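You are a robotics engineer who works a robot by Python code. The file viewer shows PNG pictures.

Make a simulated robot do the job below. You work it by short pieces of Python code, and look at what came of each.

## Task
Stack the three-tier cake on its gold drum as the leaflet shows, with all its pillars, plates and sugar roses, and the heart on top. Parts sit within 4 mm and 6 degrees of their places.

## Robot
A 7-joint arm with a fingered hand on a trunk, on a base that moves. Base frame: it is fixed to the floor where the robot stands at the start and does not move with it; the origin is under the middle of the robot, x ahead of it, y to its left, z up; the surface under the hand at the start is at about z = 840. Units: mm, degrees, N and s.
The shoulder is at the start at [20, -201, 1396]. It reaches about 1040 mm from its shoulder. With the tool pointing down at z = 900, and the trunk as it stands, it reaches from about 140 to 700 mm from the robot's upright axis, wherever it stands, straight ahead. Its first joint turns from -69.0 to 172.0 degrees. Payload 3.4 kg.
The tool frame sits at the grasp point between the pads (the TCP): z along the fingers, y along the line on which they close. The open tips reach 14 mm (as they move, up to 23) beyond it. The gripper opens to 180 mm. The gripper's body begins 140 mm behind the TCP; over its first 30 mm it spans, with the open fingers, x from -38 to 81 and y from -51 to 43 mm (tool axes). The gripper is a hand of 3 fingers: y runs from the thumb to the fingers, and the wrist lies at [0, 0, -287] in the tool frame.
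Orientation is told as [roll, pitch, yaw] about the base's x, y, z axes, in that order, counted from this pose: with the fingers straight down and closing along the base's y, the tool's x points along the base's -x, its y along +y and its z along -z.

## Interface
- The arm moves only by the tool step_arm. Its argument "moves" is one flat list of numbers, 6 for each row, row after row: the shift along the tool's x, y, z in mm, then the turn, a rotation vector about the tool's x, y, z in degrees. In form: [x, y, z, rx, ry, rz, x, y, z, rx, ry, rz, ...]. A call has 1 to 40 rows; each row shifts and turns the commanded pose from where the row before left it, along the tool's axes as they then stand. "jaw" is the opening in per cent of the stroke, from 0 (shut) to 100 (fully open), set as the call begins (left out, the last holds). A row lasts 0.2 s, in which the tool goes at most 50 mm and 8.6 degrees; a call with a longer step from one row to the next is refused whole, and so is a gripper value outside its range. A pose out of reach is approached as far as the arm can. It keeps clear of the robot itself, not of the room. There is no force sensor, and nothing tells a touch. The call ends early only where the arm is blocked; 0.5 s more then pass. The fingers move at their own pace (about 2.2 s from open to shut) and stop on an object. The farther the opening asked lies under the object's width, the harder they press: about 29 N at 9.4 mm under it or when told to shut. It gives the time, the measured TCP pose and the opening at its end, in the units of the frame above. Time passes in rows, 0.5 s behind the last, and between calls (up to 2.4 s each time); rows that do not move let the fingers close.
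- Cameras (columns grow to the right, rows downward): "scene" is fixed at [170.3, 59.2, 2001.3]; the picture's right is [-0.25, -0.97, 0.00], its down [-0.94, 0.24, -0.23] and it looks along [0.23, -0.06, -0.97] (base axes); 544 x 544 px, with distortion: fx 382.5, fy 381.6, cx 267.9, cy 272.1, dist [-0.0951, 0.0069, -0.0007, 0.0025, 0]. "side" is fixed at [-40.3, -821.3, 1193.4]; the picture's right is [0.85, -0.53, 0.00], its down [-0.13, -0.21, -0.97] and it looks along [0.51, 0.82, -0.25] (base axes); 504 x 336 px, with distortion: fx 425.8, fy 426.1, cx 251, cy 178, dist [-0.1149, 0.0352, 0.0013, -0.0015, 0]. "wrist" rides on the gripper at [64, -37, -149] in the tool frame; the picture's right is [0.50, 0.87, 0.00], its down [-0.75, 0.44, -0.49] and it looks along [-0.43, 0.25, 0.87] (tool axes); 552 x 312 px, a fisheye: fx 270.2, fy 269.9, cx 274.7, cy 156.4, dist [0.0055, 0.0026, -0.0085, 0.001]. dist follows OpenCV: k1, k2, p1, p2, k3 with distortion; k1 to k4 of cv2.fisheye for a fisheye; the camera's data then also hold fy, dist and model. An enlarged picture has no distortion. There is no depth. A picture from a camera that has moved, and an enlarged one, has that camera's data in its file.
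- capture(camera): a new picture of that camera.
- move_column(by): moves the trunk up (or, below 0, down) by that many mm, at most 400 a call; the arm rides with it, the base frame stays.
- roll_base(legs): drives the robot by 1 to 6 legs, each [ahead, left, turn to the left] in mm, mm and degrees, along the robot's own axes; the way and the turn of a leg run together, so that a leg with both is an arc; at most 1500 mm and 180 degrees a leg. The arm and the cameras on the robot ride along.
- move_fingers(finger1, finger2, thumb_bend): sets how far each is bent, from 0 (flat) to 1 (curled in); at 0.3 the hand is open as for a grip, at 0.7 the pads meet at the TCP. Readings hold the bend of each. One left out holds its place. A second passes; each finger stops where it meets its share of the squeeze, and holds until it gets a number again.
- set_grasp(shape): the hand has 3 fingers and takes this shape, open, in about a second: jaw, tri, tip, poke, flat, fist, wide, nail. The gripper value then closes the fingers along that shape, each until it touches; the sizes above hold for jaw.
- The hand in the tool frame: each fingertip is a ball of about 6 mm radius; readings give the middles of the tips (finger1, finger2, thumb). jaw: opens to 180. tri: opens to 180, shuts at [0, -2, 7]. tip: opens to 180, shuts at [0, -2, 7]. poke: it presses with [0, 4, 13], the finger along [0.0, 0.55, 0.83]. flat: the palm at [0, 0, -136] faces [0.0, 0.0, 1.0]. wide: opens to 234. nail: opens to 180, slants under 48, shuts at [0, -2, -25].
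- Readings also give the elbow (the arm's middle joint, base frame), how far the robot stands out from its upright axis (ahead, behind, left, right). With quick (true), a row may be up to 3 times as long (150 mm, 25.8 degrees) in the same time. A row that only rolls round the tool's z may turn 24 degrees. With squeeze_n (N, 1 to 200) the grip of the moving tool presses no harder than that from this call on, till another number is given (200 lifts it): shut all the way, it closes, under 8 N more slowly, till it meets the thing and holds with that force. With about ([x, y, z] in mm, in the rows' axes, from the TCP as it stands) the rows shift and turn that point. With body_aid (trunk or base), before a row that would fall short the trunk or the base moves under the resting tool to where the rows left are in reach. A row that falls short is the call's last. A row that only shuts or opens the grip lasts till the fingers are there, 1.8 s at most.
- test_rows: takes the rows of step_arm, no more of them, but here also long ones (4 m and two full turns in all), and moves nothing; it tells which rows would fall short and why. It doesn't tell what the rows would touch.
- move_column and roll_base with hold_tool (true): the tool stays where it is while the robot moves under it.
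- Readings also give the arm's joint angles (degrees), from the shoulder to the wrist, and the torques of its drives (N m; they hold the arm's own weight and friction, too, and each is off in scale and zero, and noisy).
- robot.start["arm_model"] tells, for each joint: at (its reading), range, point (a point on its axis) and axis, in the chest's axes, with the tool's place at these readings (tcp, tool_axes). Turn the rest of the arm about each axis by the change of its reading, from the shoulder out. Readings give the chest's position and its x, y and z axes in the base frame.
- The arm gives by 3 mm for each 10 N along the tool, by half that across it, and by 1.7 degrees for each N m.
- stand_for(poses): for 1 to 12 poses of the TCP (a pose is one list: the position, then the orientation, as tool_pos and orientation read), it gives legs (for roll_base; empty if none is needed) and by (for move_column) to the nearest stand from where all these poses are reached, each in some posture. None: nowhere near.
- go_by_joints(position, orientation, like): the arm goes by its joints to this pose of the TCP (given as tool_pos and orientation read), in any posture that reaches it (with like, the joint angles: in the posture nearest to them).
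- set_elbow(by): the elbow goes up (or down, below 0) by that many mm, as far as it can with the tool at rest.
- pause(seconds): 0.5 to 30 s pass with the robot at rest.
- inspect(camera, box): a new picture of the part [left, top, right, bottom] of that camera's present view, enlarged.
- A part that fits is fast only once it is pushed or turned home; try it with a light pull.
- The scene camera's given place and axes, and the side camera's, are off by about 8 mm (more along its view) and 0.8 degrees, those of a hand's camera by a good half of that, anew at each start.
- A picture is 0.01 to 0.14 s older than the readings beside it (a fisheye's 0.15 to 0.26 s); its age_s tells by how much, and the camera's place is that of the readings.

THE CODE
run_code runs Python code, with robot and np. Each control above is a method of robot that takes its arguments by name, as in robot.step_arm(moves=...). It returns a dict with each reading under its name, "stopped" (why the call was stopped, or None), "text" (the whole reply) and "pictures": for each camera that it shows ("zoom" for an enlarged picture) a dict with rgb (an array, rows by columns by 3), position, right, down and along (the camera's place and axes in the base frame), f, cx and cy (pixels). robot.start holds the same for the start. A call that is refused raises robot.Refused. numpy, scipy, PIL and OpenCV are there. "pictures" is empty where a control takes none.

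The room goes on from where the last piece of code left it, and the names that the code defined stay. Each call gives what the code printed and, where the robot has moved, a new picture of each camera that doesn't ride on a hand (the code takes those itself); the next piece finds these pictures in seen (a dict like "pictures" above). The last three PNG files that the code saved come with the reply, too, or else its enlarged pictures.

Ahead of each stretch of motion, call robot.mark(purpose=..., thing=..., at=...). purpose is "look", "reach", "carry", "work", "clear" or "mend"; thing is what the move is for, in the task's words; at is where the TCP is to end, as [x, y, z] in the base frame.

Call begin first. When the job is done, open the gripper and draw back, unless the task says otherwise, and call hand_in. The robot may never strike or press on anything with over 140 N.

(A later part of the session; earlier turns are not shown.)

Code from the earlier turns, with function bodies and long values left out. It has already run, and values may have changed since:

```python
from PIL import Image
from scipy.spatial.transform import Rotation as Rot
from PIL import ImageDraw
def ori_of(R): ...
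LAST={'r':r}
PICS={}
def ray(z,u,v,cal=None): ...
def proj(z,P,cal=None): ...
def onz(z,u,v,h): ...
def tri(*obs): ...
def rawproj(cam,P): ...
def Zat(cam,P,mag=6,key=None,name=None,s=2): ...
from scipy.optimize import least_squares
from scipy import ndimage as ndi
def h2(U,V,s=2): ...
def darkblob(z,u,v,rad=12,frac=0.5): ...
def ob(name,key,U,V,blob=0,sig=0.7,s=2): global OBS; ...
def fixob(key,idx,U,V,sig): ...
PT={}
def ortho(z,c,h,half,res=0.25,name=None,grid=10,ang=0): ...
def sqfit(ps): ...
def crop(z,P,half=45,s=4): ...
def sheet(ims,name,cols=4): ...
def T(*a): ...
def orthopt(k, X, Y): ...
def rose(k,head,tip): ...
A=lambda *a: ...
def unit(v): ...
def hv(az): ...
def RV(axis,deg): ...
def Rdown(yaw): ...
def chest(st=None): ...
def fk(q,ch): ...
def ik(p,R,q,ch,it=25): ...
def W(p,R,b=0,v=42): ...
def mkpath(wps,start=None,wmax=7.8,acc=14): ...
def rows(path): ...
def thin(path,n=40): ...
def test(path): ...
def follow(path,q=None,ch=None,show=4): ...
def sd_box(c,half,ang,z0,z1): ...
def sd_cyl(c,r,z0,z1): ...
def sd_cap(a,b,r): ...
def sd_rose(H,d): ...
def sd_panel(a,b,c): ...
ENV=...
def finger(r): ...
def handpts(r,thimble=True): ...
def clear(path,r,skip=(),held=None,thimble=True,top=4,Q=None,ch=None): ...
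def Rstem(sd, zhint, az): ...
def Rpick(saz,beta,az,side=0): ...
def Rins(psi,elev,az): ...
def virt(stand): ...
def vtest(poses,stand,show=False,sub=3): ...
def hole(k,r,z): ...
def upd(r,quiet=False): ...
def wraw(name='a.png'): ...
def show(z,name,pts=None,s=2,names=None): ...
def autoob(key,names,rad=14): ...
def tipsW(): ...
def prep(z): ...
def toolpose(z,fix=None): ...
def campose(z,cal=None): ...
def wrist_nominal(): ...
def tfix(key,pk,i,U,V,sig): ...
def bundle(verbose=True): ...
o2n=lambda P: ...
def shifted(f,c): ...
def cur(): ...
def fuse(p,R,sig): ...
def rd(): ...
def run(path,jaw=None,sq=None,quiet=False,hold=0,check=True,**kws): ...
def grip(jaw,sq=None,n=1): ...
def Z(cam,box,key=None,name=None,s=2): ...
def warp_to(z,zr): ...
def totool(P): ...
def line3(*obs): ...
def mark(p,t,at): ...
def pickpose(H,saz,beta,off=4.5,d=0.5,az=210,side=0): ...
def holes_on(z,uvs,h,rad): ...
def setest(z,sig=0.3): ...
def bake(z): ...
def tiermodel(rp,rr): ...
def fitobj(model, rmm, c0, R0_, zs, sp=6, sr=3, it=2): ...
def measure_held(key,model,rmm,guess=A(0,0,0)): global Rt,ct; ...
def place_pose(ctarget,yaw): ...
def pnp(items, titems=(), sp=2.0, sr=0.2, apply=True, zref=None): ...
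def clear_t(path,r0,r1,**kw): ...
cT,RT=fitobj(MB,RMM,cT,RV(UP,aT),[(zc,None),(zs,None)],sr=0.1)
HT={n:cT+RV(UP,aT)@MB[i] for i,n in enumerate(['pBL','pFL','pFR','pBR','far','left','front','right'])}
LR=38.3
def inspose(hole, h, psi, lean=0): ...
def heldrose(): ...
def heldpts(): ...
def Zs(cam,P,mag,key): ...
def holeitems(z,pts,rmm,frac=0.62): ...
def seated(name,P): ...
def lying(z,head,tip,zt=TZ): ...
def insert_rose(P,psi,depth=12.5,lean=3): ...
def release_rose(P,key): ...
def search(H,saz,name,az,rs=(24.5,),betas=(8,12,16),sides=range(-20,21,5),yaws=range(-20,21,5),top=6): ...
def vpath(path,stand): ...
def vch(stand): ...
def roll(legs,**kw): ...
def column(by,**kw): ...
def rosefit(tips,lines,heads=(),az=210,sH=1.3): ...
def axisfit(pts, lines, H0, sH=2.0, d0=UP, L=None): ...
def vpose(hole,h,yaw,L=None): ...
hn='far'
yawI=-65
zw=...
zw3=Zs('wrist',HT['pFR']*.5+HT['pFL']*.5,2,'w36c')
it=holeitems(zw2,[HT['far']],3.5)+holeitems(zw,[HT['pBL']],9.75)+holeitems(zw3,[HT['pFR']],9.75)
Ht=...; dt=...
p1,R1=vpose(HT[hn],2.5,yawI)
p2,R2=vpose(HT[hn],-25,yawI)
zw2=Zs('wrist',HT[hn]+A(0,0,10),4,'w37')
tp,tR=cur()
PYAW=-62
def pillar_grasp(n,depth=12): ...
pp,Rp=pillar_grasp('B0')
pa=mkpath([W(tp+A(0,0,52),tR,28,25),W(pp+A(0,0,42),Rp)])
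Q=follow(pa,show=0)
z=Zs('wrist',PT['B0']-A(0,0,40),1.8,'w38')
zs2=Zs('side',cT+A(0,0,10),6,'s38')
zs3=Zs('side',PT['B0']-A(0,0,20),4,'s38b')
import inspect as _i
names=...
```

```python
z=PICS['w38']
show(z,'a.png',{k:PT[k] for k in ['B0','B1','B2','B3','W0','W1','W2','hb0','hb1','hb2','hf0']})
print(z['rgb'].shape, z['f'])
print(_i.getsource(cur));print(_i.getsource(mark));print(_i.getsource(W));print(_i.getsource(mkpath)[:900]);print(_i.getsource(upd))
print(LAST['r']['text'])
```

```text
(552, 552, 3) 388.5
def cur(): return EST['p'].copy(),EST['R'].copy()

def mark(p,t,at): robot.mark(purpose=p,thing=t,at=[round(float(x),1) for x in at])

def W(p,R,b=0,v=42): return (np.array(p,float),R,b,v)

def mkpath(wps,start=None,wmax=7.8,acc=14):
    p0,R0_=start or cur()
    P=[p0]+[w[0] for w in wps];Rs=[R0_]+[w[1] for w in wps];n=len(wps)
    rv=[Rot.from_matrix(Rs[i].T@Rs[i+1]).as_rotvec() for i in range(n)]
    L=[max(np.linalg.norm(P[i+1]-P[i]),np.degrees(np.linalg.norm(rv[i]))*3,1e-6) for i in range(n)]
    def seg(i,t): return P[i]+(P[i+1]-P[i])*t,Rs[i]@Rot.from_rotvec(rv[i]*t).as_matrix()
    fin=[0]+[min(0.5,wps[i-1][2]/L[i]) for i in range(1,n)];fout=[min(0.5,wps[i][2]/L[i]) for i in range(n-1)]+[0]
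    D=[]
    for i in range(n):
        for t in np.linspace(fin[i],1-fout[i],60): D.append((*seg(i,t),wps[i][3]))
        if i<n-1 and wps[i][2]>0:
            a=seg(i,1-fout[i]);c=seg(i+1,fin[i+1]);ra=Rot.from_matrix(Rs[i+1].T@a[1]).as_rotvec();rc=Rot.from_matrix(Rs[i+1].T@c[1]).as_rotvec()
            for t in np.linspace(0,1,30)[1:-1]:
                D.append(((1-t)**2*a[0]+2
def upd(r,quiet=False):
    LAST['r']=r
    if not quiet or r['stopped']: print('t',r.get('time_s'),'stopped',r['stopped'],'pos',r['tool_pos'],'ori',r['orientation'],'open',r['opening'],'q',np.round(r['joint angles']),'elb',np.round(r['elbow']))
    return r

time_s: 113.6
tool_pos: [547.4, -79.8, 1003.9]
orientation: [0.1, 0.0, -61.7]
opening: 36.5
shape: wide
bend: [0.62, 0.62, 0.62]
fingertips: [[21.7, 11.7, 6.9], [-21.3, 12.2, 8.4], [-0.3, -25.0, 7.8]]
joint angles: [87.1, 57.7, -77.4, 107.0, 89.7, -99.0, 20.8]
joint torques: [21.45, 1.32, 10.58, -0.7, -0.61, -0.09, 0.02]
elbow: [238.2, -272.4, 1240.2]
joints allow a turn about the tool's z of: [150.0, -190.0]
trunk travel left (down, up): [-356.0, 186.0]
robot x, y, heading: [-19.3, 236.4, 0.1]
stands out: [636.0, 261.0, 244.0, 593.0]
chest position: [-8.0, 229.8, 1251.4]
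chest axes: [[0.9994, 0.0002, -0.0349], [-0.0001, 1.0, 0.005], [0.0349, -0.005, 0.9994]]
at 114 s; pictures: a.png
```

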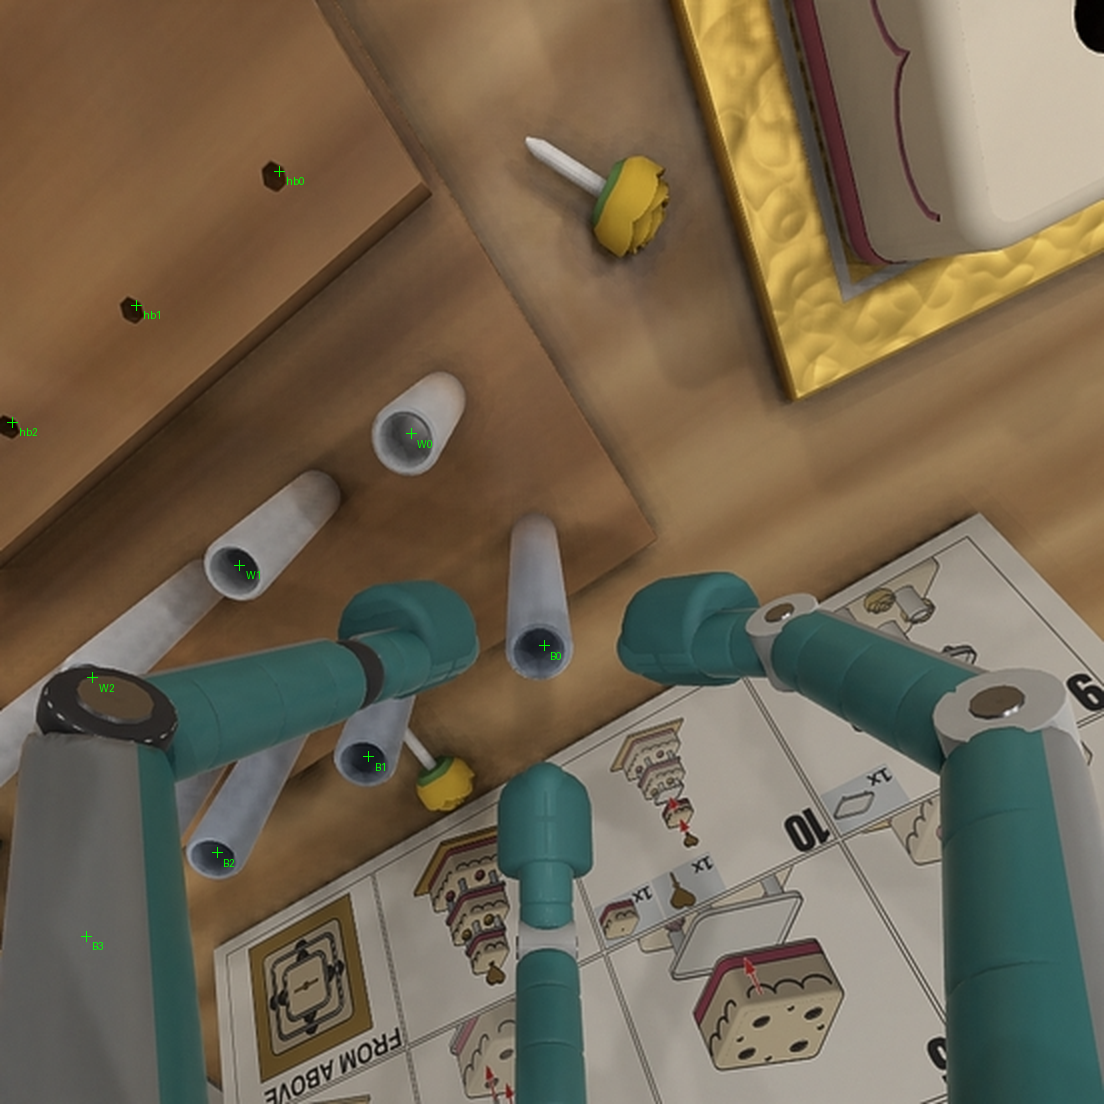

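```python
z=PICS['w38']
items=[(z,PT[n],*h2(U,V)) for n,U,V in [('B0',539.5,650),('W0',406,437),('W1',234,569),('B1',364,759),('B2',214,856),('hb0',274,176),('hb1',132,310)]]
pnp(items)
pp,Rp=pillar_grasp('B0');print(pp,cur()[0])
pa=mkpath([W(pp+A(0,0,22),Rp,6,14),W(pp,Rp,0,12)])
print(clear(pa,25,thimble=False,skip=('B0',)))
run(pa,check=False)
grip(0,8)
zw=Zs('wrist',PT['B0']+A(0,0,-25),2.5,'w39');show(zw,'a.png',{'B0':PT['B0'],'bot':PT['B0']-A(0,0,120.7),'W0':PT['W0'],'B1':PT['B1']})
zs=Zs('side',PT['B0']+A(0,0,-50),4,'s39');show(zs,'b.png',{'B0':PT['B0'],'bot':PT['B0']-A(0,0,120.7)})
```

```text
pnp fix [ 0.02  1.6  -0.07  0.08 -0.   -0.1 ] res px [0.6 0.4 0.5 0.5 0.3 0.2 0.2] pose [ 547.49  -77.39 1004.3 ]
[547.52 -78.61 963.16] [ 547.49  -77.39 1004.3 ]
[(23.5, 'W0', 'f2_0', 4), (34.3, 'B1', 'f1_0', 4), (41.2, 'W1', 'f2_0', 4), (86.0, 'B2', 'f1_1', 4)]
t 114.9 stopped None pos [547.8, -77.9, 962.2] ori [0.1, -0.1, -61.7] open 36.5 q [ 83.  58. -79. 108.  86. -95.  21.] elb [ 237. -276. 1223.]
  read-plan [ 0.28  0.71 -0.96] rot [-0.04 -0.14  0.3 ] tips [[21.7, 11.7, 6.9], [-21.3, 12.2, 8.4], [-0.3, -25.0, 7.8]]
grip: t 116.4 open 13.1 tips [[13.1, 7.0, 6.9], [-10.4, 4.5, 7.1], [-0.2, -10.4, 6.0]] pos [547.7, -78.0, 961.9] None
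at 116 s; pictures: scene, side, a.png, b.png
```

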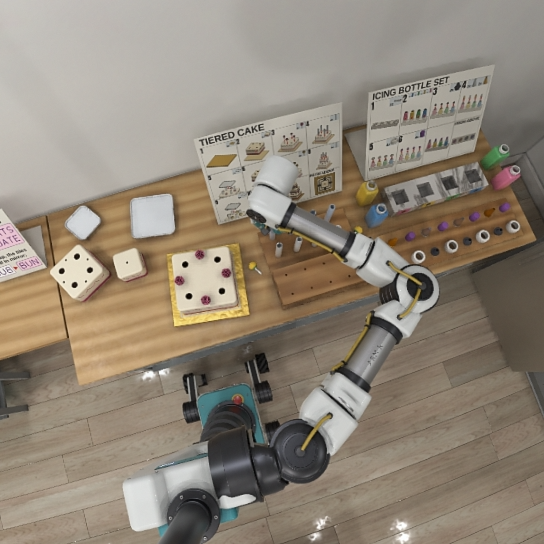

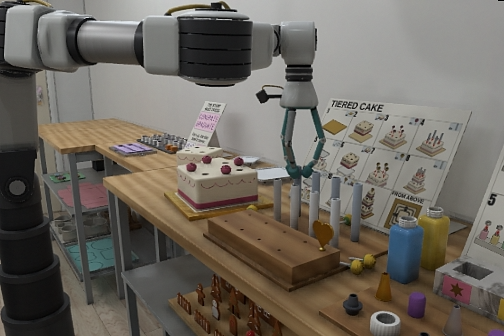

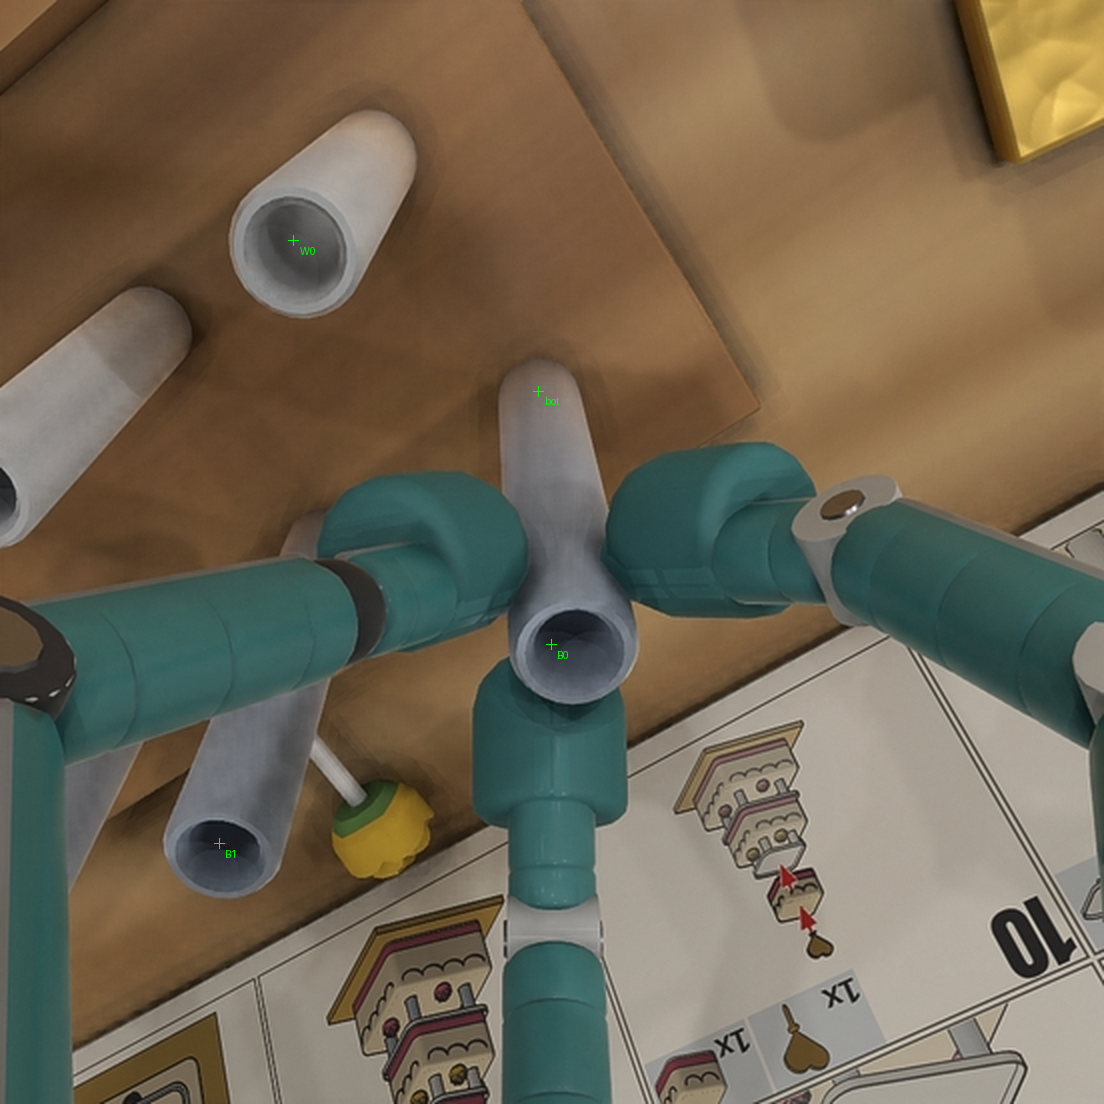

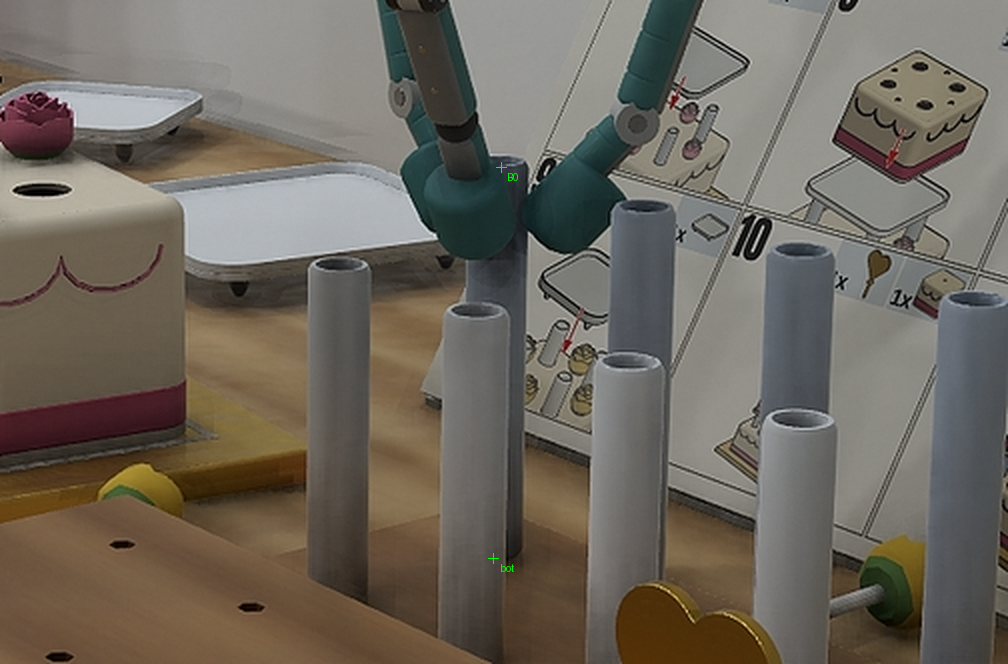

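```python
zw=PICS['w39']
LB=120.7
tp,tR=cur()
top=onz(zw,*h2(574,650),967.9);print('top',top)
Ht=totool(top);bot=totool(PT['B0']-A(0,0,LB));dt=unit(bot-Ht);print(Ht,dt)
ENV.pop('B0')
def heldpil(L): return [(Ht+s*dt,8.8) for s in np.linspace(8,L-8,8)]
P=HT['pBL'];p1,R1=vpose(P,14,PYAW,LB);print(p1)
pa=mkpath([W(tp+A(0,0,30),tR,10,20),W(A(tp[0],tp[1],1112),tR,70,42),W(A(p1[0],p1[1],1112),R1,45,42),W(p1,R1,0,25)])
print(len(pa),clear(pa[1:],16,held=heldpil(LB),thimble=False,top=6))
mark('carry','tall pillar',vpose(P,-79,PYAW,LB)[0])
run(pa,hold=1)
zw=Zs('wrist',P+A(0,0,20),2.0,'w40');zs=Zs('side',P+A(0,0,60),5,'s40')
tp,tR=cur();pts={'top':tp+tR@Ht,'bot':tp+tR@(Ht+LB*dt),**{k:HT[k] for k in ['pBL','pFL','pFR','pBR']}}
show(zw,'a.png',pts);show(zs,'b.png',pts)
```

```text
top [549.89 -76.36 967.9 ]
[ 0.62  3.15 -5.43] [-0.01 -0.03  1.  ]
[ 504.43  193.02 1061.17]
14 [(13.0, 'big', 'held', 12), (13.0, 'tray', 'held', 0), (20.0, 'table', 'held', 0), (30.3, 'rB', 'held', 12), (30.3, 'rL', 'held', 12), (35.9, 'W0', 'f2_0', 0)]
t 119.6 stopped None pos [507.5, 194.0, 1059.3] ori [1.4, 0.3, -62.2] open 12.9 q [101.  32. -85. 112. 100. -95.  53.] elb [ 348. -140. 1305.]
  read-plan [ 3.07  0.98 -1.87] rot [-0.14  0.13 -0.2 ] tips [[13.3, 8.5, 6.3], [-9.6, 6.1, 7.0], [-0.2, -10.4, 6.0]]
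at 120 s; pictures: scene, side, a.png, b.png
```

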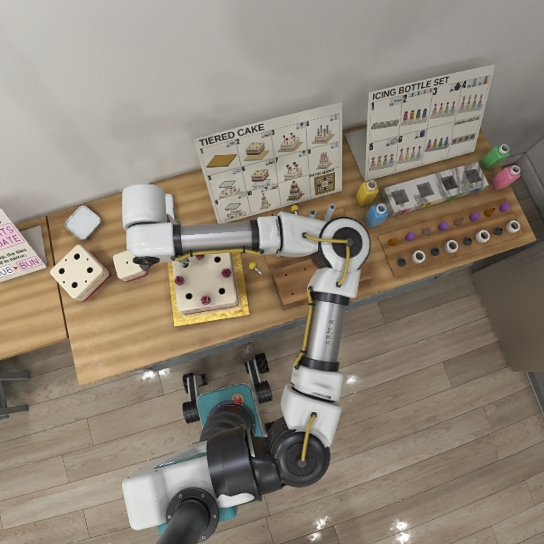

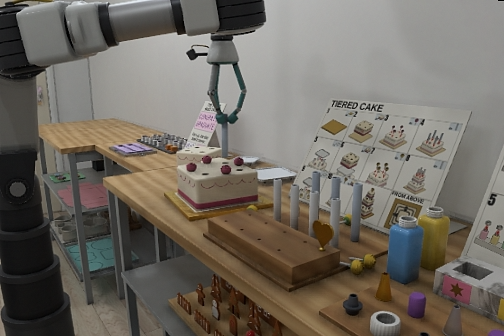

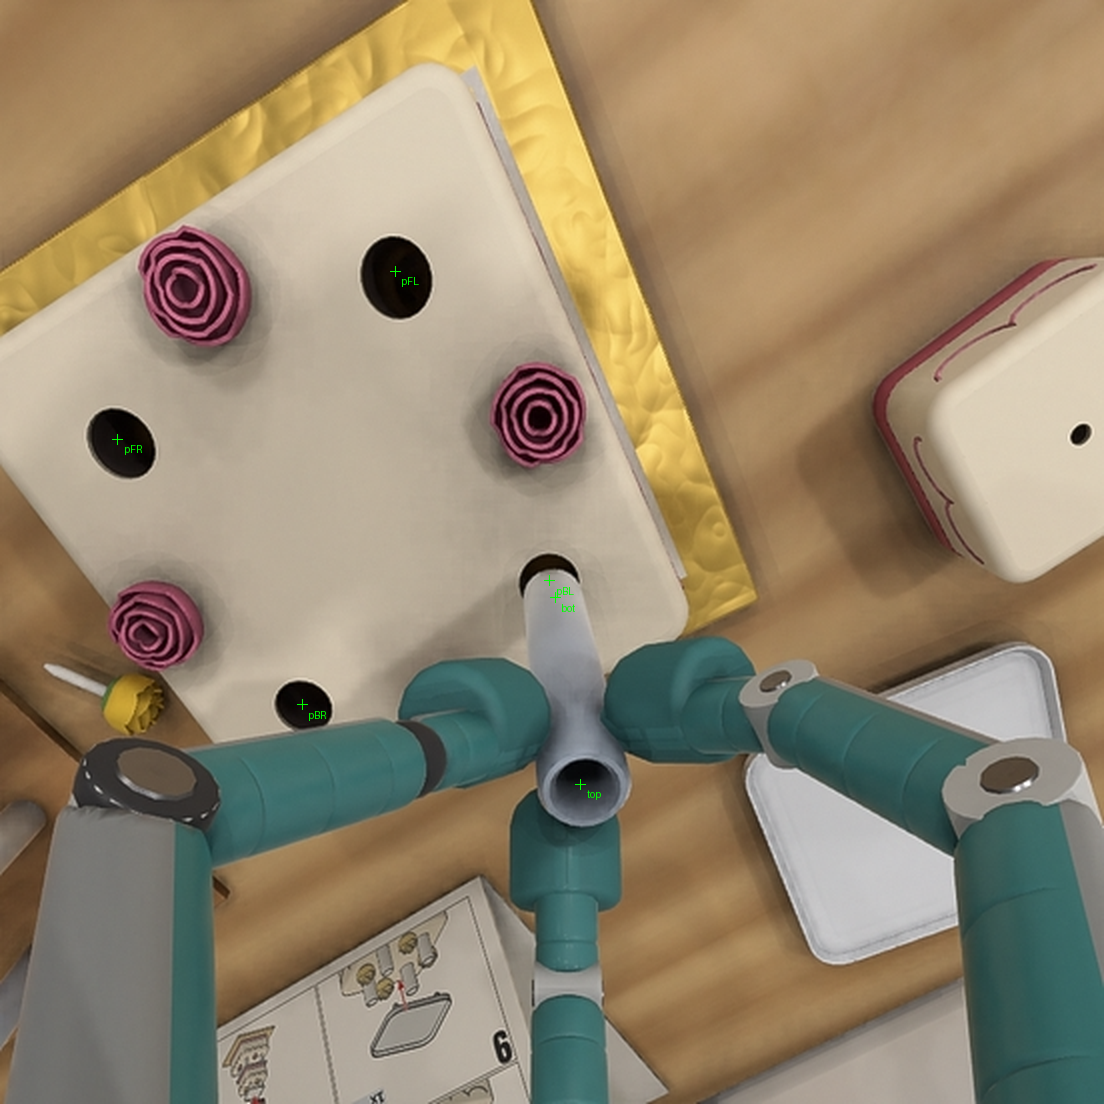

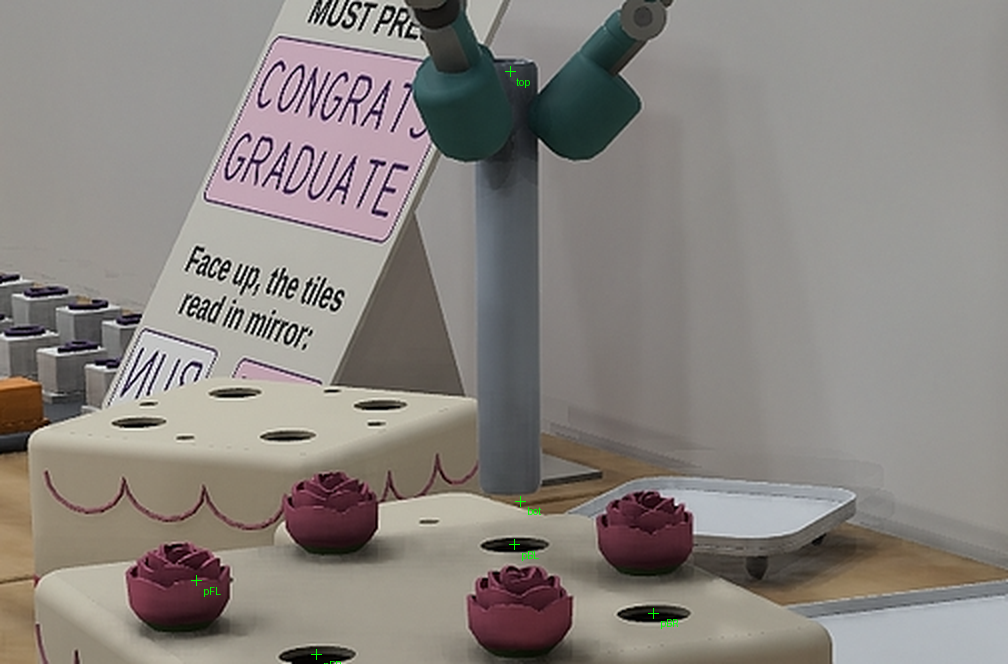

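```python
def edge1(g,p,n,w,pref=None):
    # strongest colour edge along the normal n within w px of p
    ts=np.arange(-w-1,w+1.01,0.25);t=np.array([-n[1],n[0]]);pr=0
    for k in (-1,0,1):
        X=p[None]+ts[:,None]*n+k*t*0.8
        pr=pr+np.stack([ndi.map_coordinates(g[...,c],[X[:,1],X[:,0]],order=1,mode='nearest') for c in range(3)],1)
    gr=np.linalg.norm(ndi.gaussian_filter1d(pr/3,2.0,axis=0,order=1),axis=1)*4
    sc=gr*np.exp(-0.5*(ts/(w*0.9))**2);j=int(np.argmax(sc[4:-4]))+4
    return ts[j],gr[j]
def pilsil(z,H,d,L,r,s0=34,top=True):
    o,Rc=campose(z);out=[]
    v=(o-H)-((o-H)@d)*d;D=np.linalg.norm(v);e1=v/D;e2=np.cross(d,e1);ph=np.arccos(r/D)
    for sg in (-1,1):
        rad=e1*np.cos(ph)+sg*e2*np.sin(ph)
        for s in np.linspace(s0,L-4,9): out.append((H+s*d+r*rad,d,rad,'side'))
    for a in np.radians(np.linspace(-50,50,7)):
        rad=e1*np.cos(a)+e2*np.sin(a);out.append((H+(L-0.3)*d+(r-0.3)*rad,np.cross(d,rad),d,'bot'))
    if top:
        for a in np.radians(np.linspace(110,250,7) if z['cam']=='wrist' else np.linspace(150,210,3)):
            rad=e1*np.cos(a)+e2*np.sin(a);out.append((H+0.3*d+(r-0.3)*rad,np.cross(d,rad),rad,'top'))
    return out
def pilfit(zs,H0,d0,L,r=8.75,ws=(7,4,2.5,2),free=False,s0=(62,34),draw=True,skip=None):
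    e1=unit(np.cross(d0,A(1,0,0)));e2=np.cross(d0,e1);x=np.r_[H0,0,0,L,r]
    def par(x): return x[:3],unit(d0+e1*x[3]/100+e2*x[4]/100),x[5],x[6]
    for w in ws:
        obs=[]
        for zi,z in enumerate(zs):
            g=z['rgb'].astype(float);s_=s0[0] if z['cam']=='wrist' else s0[1]
            for i,(P,t,nn,kind) in enumerate(pilsil(z,*par(x),s0=s_)):
                a=proj(z,P);tt=unit(proj(z,P+t*0.5)-a);n=np.array([-tt[1],tt[0]])
                if not(2<a[0]<g.shape[1]-3 and 2<a[1]<g.shape[0]-3): continue
                if skip and skip(z,P,kind,a): continue
                off,st=edge1(g,a,n,w)
                if st>3: obs.append((zi,i,a+off*n,n,s_))
        def res(x):
            S={zi:pilsil(z,*par(x),s0=s0[0] if z['cam']=='wrist' else s0[1]) for zi,z in enumerate(zs)}
            Pj={zi:proj(zs[zi],np.array([q[0] for q in S[zi]])) for zi in S}
            return np.r_[[(Pj[zi][i]-q)@n/0.4 for zi,i,q,n,_ in obs],(x[:3]-H0)/6,x[3:5]/6,(x[5]-L)/(3 if free else 0.05),(x[6]-r)/(1 if free else 0.05)]
        s=least_squares(res,x,loss='cauchy',f_scale=1.5);x=s.x
    H,d,L_,r_=par(x);rr=np.abs(s.fun[:-7])*0.4
    print('top',H,'bot',H+L_*d,'tilt deg',np.degrees(d[:2]),'L %.1f r %.2f'%(L_,r_),'n',len(obs),'inl',int((rr<0.8).sum()))
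    if draw:
        ims=[]
        for zi,z in enumerate(zs):
            pts=proj(z,np.array([q[0] for q in pilsil(z,H,d,L_,r_,s0=s0[0] if z['cam']=='wrist' else s0[1])]))
            c=(pts.min(0)+pts.max(0))/2;sc=4 if z['cam']=='wrist' else 2.6;hw,hh=220/sc,380/sc
            im=Image.fromarray(z['rgb']).transform((440,760),Image.EXTENT,(c[0]-hw+.5,c[1]-hh+.5,c[0]+hw+.5,c[1]+hh+.5),Image.BICUBIC);dr=ImageDraw.Draw(im)
            for q in pts: u,v=(q[0]-c[0]+hw)*sc,(q[1]-c[1]+hh)*sc;dr.ellipse([u-1.5,v-1.5,u+1.5,v+1.5],fill=(0,255,0))
            ims.append(im)
        sheet(ims,'a.png')
    return H,d
zw,zs=PICS['w40'],PICS['s40']
items=holeitems(zw,[HT[k] for k in ['pFL','pFR','pBR']],9.75)+holeitems(zw,[PT['Sh']],3)
pnp(items,[(zs,Ht,*h2(507,61))])
tp,tR=cur()
H0=T(('w40',583,785),('s40',507,61));print(H0)
B0_=T(('w40',551,596),('s40',510,487));print(B0_)
H,d=pilfit([zw,zs],H0[0],unit(B0_[0]-H0[0]),LB,free=True)
print('hole',P)
```

```text
pnp fix [-0.71  0.82  2.41  0.05  0.21 -0.  ] res px [0.4 0.3 7.  0.4 1. ] pose [ 506.43  194.4  1061.71]
(array([ 509.09,  196.62, 1067.65]), array([0.1, 0.1]))
(array([506.24, 195.51, 948.61]), array([0.1, 0.1]))
top [ 508.6   197.06 1069.93] bot [506.56 195.84 945.44] tilt deg [-0.94 -0.56] L 124.5 r 8.71 n 60 inl 51
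hole [506.8  194.94 931.99]
at 120 s; pictures: a.png
```

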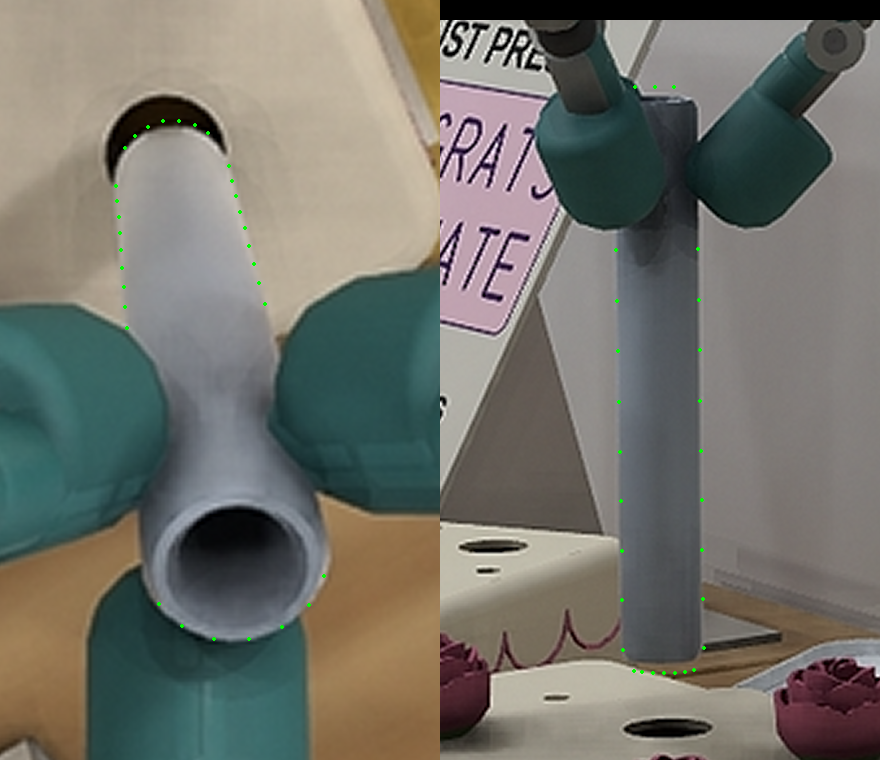

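```python
items=holeitems(zw,[HT[k] for k in ['pFL','pFR']],9.75)+holeitems(zw,[PT['Sh']],3)+[(zw,HT['pBR'],*h2(304,704))]
pnp(items,[(zs,Ht,*h2(507,61))])
H0=T(('w40',583,785),('s40',507,61));print(H0)
B0_=T(('w40',551,596),('s40',510,487));print(B0_)
H,d=pilfit([zw,zs],H0[0],unit(B0_[0]-H0[0]),120,free=True,ws=(2.5,2,1.5))
print('hole',P, 'side hole px',(proj(zs,P)+.5)*2-.5,(np.array(darkblob(zs,*proj(zs,P),rad=20))+.5)*2-.5)
```

```text
pnp fix [ 0.3   0.3   0.35 -0.12  0.05  0.05] res px [0.1 0.5 0.4 0.5 0.3] pose [ 506.73  194.7  1062.06]
(array([ 509.4 ,  196.93, 1067.67]), array([0., 0.]))
(array([506.42, 195.58, 948.62]), array([0.3, 0.3]))
top [ 508.87  197.38 1070.43] bot [506.52 196.01 947.55] tilt deg [-1.1  -0.64] L 122.9 r 8.68 n 58 inl 55
hole [506.8  194.94 931.99] side hole px [514.64 544.55] [514.15 544.69]
at 120 s; pictures: a.png
```

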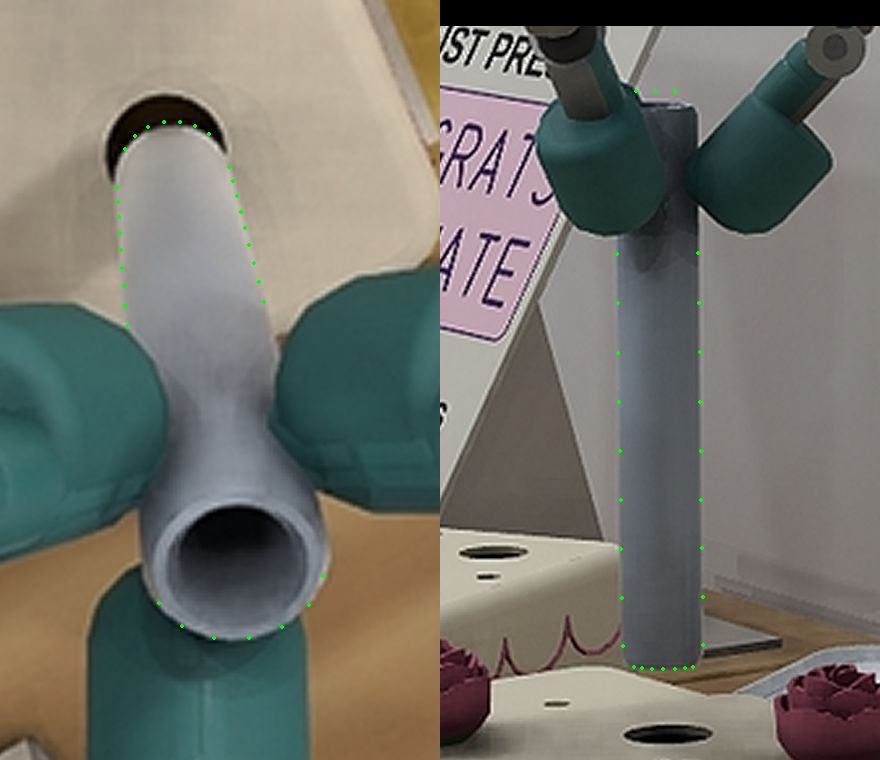

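```python
Ht=totool(A(509.3,197.0,1067.7));dt=unit(totool(A(506.5,195.85,947.6))-Ht);LB=120.2
p1,R1=vpose(P,4,PYAW,LB);p2,R2=vpose(P,-15,PYAW,LB)
run(mkpath([W(p1,R1,1,5),W(p2,R2,0,6)]),check=False)
def lookpil(P,L,kw,ks,extra={}):
    zw=Zs('wrist',P+A(0,0,20),2.0,kw);zs=Zs('side',P+A(0,0,60),5,ks)
    tp,tR=cur();pts={'top':tp+tR@Ht,'bot':tp+tR@(Ht+L*dt),**extra}
    show(zw,'a.png',pts);show(zs,'b.png',pts);return zw,zs
zw,zs=lookpil(P,LB,'w41','s41',{k:HT[k] for k in ['pBL','pFL','pFR','pBR']})
```

```text
t 121.4 stopped None pos [504.5, 191.1, 1029.4] ori [3.0, 0.4, -62.3] open 12.9 q [ 98.  34. -86. 116.  95. -92.  55.] elb [ 347. -152. 1286.]
  read-plan [ 0.14 -1.6  -2.07] rot [ 0.4  -0.31 -0.31] tips [[13.3, 8.5, 6.3], [-9.6, 6.1, 7.0], [-0.2, -10.4, 6.0]]
at 121 s; pictures: scene, side, a.png, b.png
```

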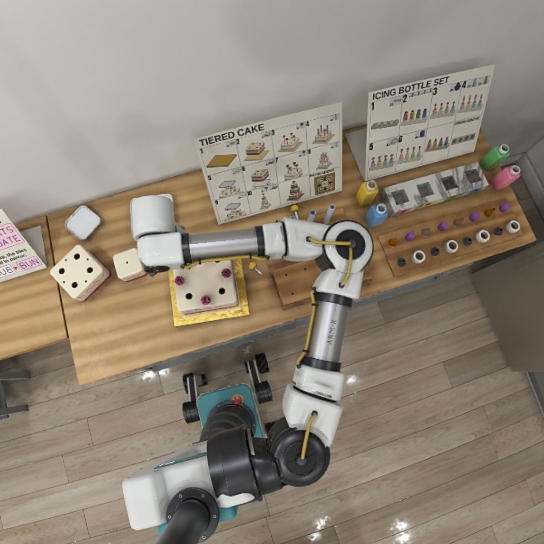

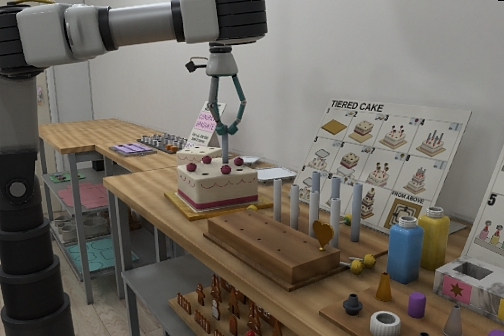

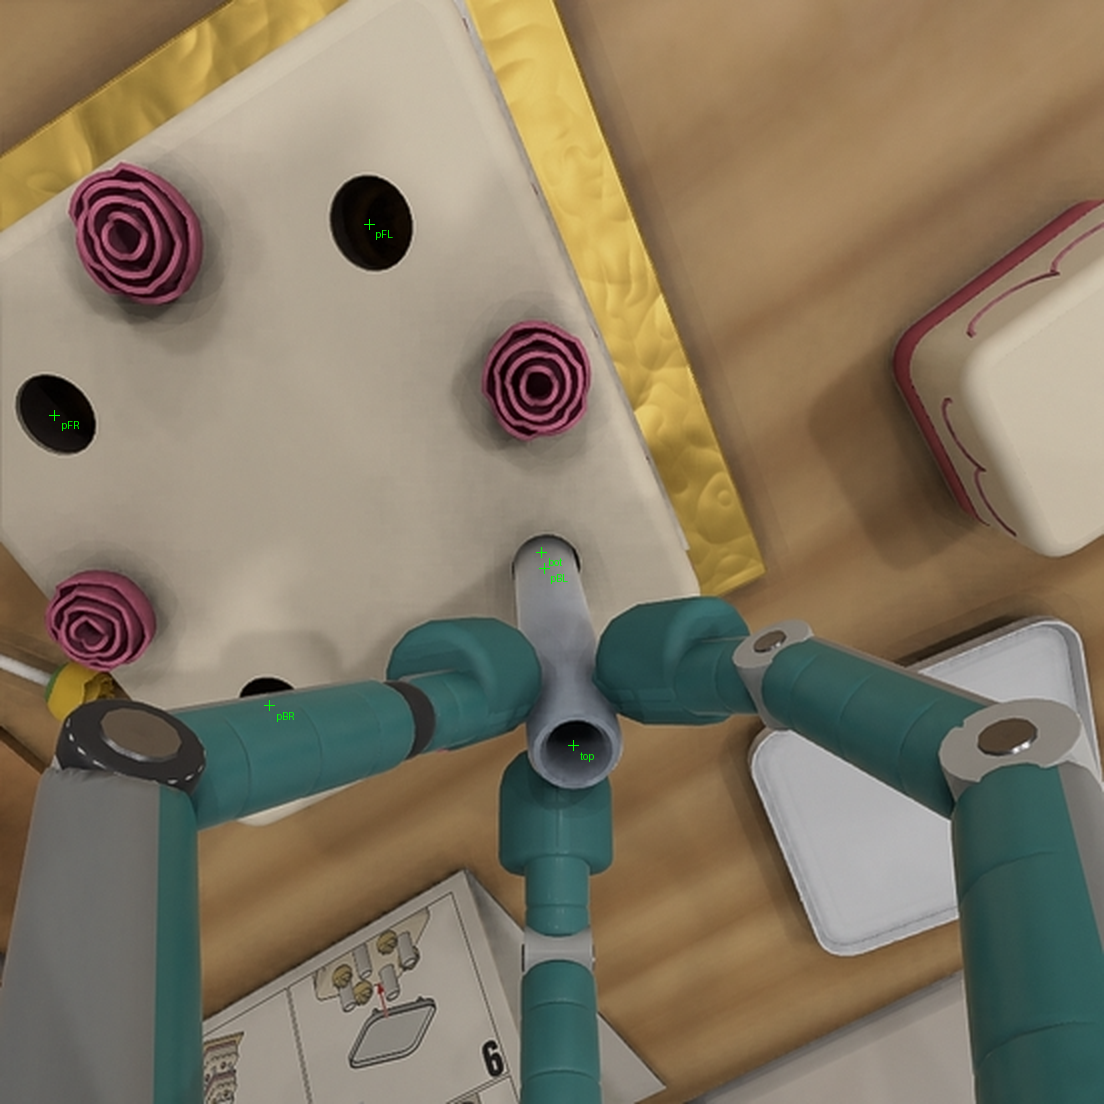

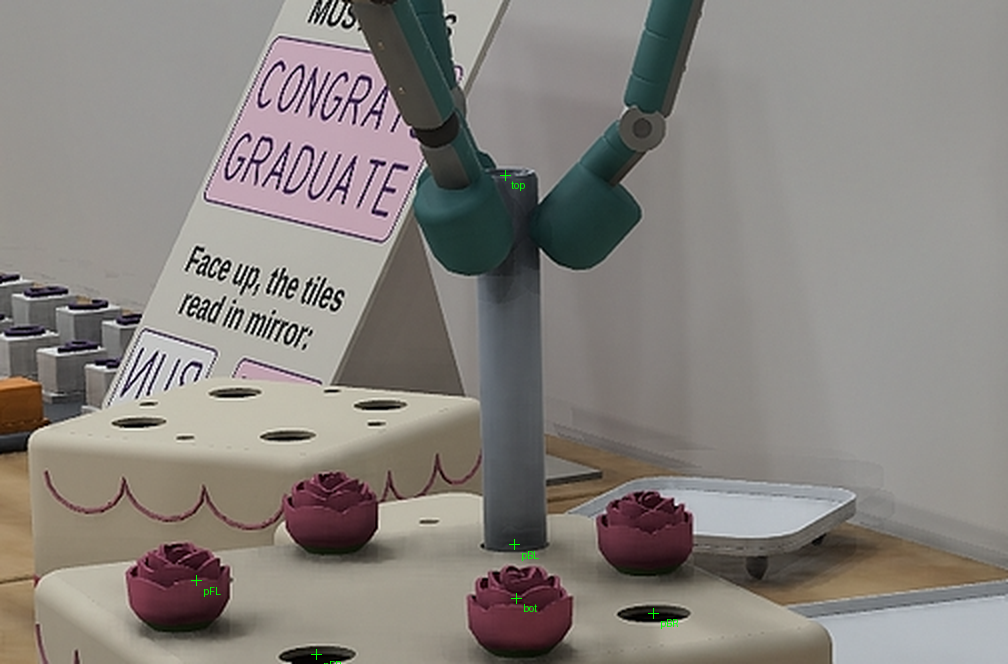

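```python
def ringfind(z,P,ri=5.2,ro=7.3,w=9):
    g=z['rgb'].astype(float).mean(2);a=np.linspace(0,360,36,endpoint=False)
    ci=proj(z,np.array([P+hv(t)*ri for t in a]));co=proj(z,np.array([P+hv(t)*ro for t in a]));c=proj(z,P)
    def sc(du,dv):
        f=lambda X:ndi.map_coordinates(g,[X[:,1]+dv,X[:,0]+du],order=1,mode='nearest')
        return np.mean(np.sqrt(np.clip(f(co)-f(ci),0,None)+1))
    b=max((sc(du,dv),du,dv) for du in np.arange(-w,w+.1,1) for dv in np.arange(-w,w+.1,1))
    # centre of the plateau
    G=[(sc(b[1]+du,b[2]+dv),b[1]+du,b[2]+dv) for du in np.arange(-3,3.1,.25) for dv in np.arange(-3,3.1,.25)]
    G=np.array(G);wt=np.clip(G[:,0]-0.93*G[:,0].max(),0,None);o=(G[:,1:]*wt[:,None]).sum(0)/wt.sum()
    return c[0]+o[0],c[1]+o[1],G[:,0].max()
z=PICS['w38']
for n,U,V in [('B0',539.5,650),('W0',406,437),('W1',234,569),('B1',364,759),('B2',214,856)]:
    u,v,s=ringfind(z,PT[n]);print(n,(u+.5)*2-.5-U,(v+.5)*2-.5-V,s)
items=holeitems(zw,[HT[k] for k in ['pFL','pFR']],9.75)+holeitems(zw,[PT['Sh']],3)+[(zw,P,*h2(546.5,568))]
pnp(items,[(zs,Ht,*h2(507,172))])
top=T(('w41',575,746),('s41',507,172));print(top)
Ht=totool(top[0]);dt=unit(totool(P+A(0.1,0,0))-Ht);print(Ht,dt)
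p2,R2=vpose(P,-79.8,PYAW,LB);print(p2,np.degrees(Rot.from_matrix(R2@cur()[1].T).as_rotvec()))
run(mkpath([W(p2,R2,0,13)]),check=False)
zs=Zs('side',P+A(0,0,30),6,'s42');show(zs,'b.png',{'top':P+A(0,0,-79.65+LB)})
zw=Zs('wrist',P+A(0,0,20),2.0,'w42');tp,tR=cur();show(zw,'a.png',{'top':tp+tR@Ht})
```

```text
B0 -0.26980787954539664 -0.807526883288233 7.367479892065627
W0 1.927821121617967 -0.16297328417562085 7.913527943780384
W1 1.0558858947026408 1.1215927273816533 8.995249441898965
B1 -0.2063996076363992 2.3932618864321284 7.444423834850848
B2 -0.6239538148058443 1.0924504867219866 8.03676206451667
pnp fix [ 0.1  -0.51  0.69  0.09  0.02  0.01] res px [0.2 0.5 0.8 0.5] pose [ 504.31  191.83 1031.54]
(array([ 506.9 ,  194.21, 1037.49]), array([0.1, 0.1]))
[ 0.92  3.69 -5.77] [ 0.   -0.05  1.  ]
[504.22 192.52 966.46] [-0.4   0.    0.15]
t 123.0 stopped None pos [505.8, 192.7, 965.8] ori [3.0, -0.3, -62.0] open 12.2 q [ 93.  33. -91. 116.  88. -88.  55.] elb [ 348. -150. 1255.]
  read-plan [ 1.58  0.18 -0.66] rot [-0.09 -0.44  0.  ] tips [[13.3, 8.5, 6.3], [-9.6, 6.1, 7.0], [0.3, -9.9, 7.1]]
at 123 s; pictures: scene, side, b.png, a.png
```

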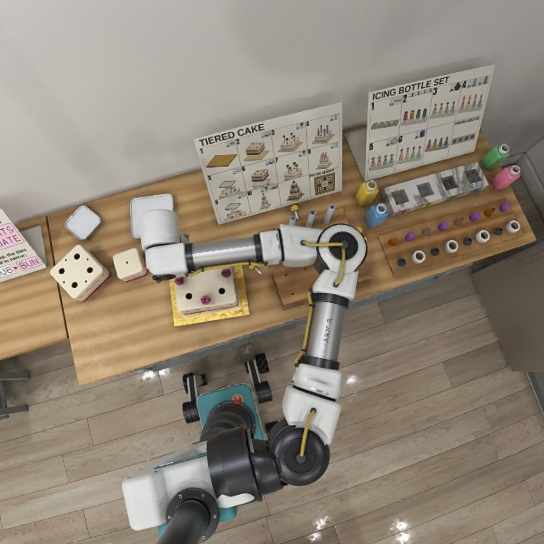

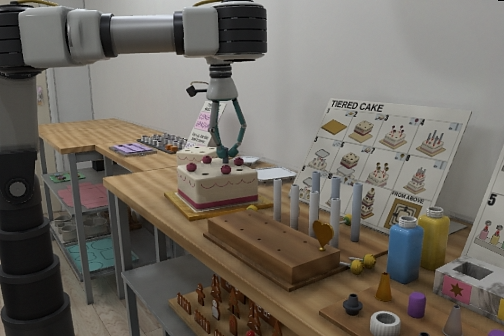

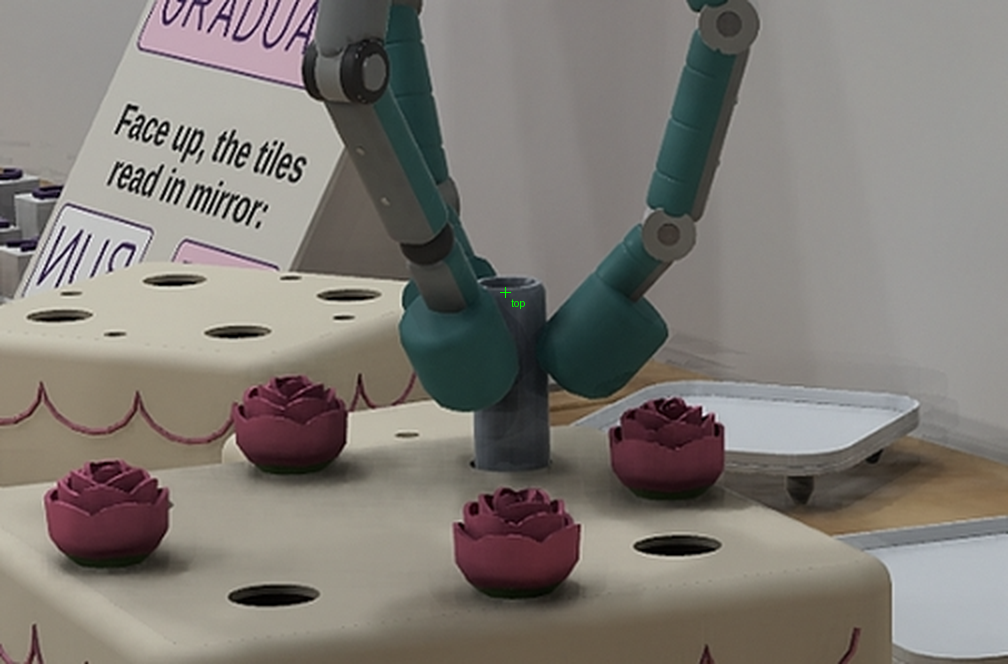

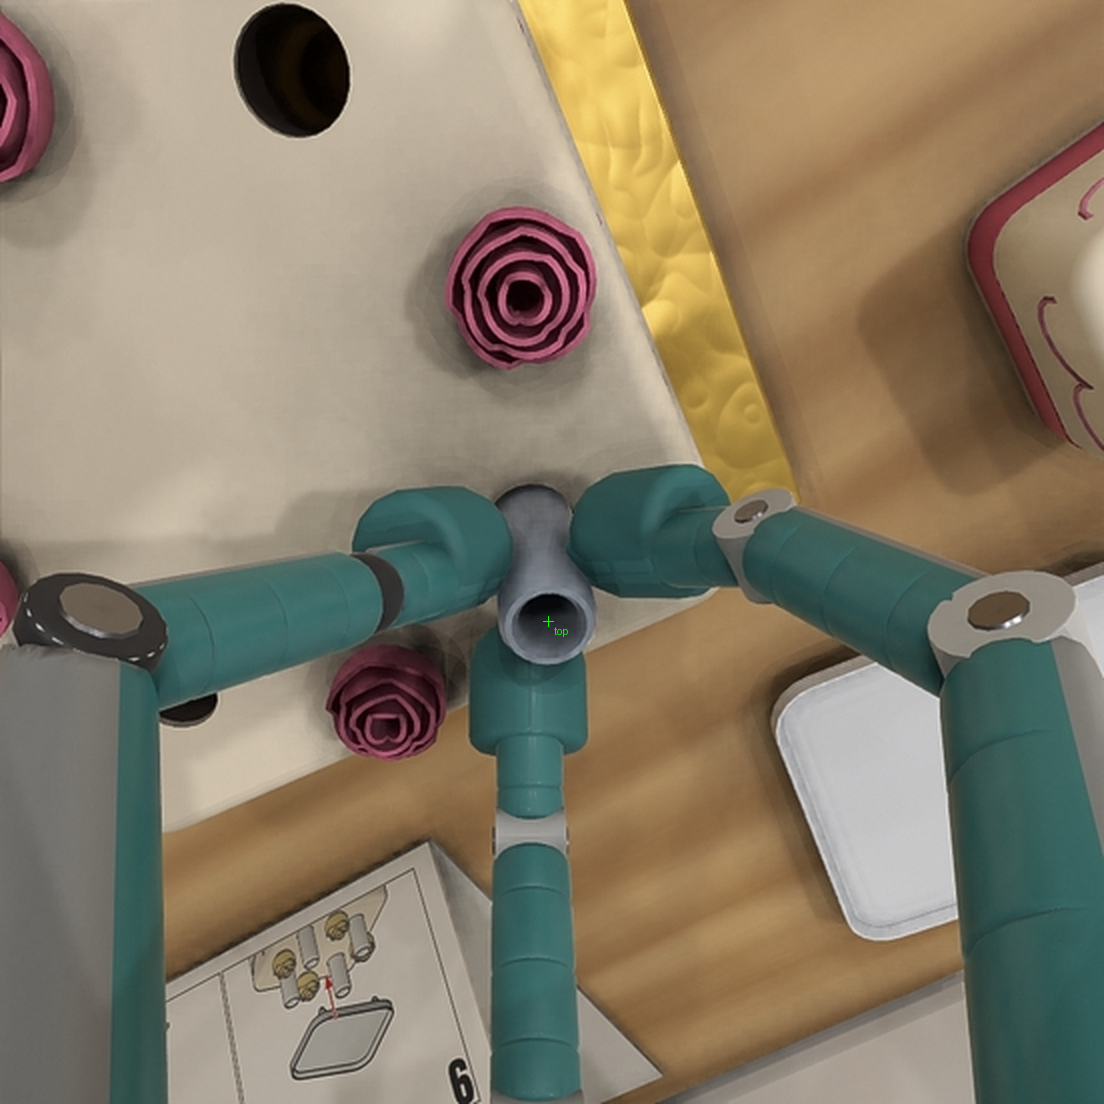

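```python
def topilhover(n,Pold,name,zc=1012,yaw=None):
    tp,tR=cur();pp,Rp=pillar_grasp(n)
    mark('clear',name,A(tp[0],tp[1],zc))
    ENV[name+str(len(ENV))]=sd_cyl(Pold,8.8,Pold[2],tp[2]+8)
    hov=pp+A(0,0,40)
    pa=mkpath([W(A(tp[0],tp[1],zc),tR,14,30),W(A(hov[0],hov[1],max(zc,hov[2]+4)),Rp,14,42),W(hov,Rp,0,20)])
    pa=[pa[0]]+pa
    print(len(pa),clear(pa[3:],25,thimble=False))
    grip(36/2.34)
    mark('reach',name,pp)
    return run(pa[1:])
def pilpnp(n,key,others):
    z=Zs('wrist',PT[n]+A(-12,10,-30),1.4,key)
    tp,tR=cur();items=[]
    for k in [n]+others:
        q=proj(z,PT[k])
        if not(20<q[0]<532 and 20<q[1]<532): continue
        if k[0] in 'BW':
            u,v,s=ringfind(z,PT[k])
            if s>5.5: items.append((z,PT[k],u,v))
            else: print(k,'weak',s)
        else: items+=holeitems(z,[PT[k]],3.5)
    pnp(items);show(z,'a.png',{k:PT[k] for k in [n]+others});return z
topilhover('B1',P,'tall pillar')
z=pilpnp('B1','w43',['W0','W1','W2','B2','B3','hb0','hb1','hb2','hb3'])
zs=Zs('side',P+A(0,0,30),6,'s43');show(zs,'b.png',{'top':P+A(0,0,-79.65+LB)})
```

```text
14 [(20.3, 'tall pillar36', 'f0_0', 0), (25.9, 'B1', 'f1_0', 10), (43.3, 'rB', 'f0_0', 2), (43.8, 'B2', 'f1_0', 10)]
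grip: t 124.3 open 36.5 tips [[21.3, 11.7, 7.2], [-20.8, 12.5, 6.9], [0.5, -23.7, 7.1]] pos [506.5, 192.7, 964.8] None
t 127.3 stopped None pos [549.2, -140.4, 1002.6] ori [0.0, 0.2, -62.2] open 36.4 q [ 96.  62. -88. 103.  92. -94.  13.] elb [ 214. -291. 1269.]
  read-plan [-0.79 -1.91 -0.58] rot [ 0.18  0.09 -0.2 ] tips [[21.4, 11.5, 7.2], [-20.8, 12.5, 6.9], [0.5, -23.7, 7.1]]
pnp fix [-0.95  1.6   1.34  0.08  0.05  0.04] res px [0.3 0.1 0.3 0.2 0.  0.1 0.2 0.1 0.  0.1] pose [ 548.44 -138.53 1003.44]
at 127 s; pictures: scene, side, a.png, b.png
```

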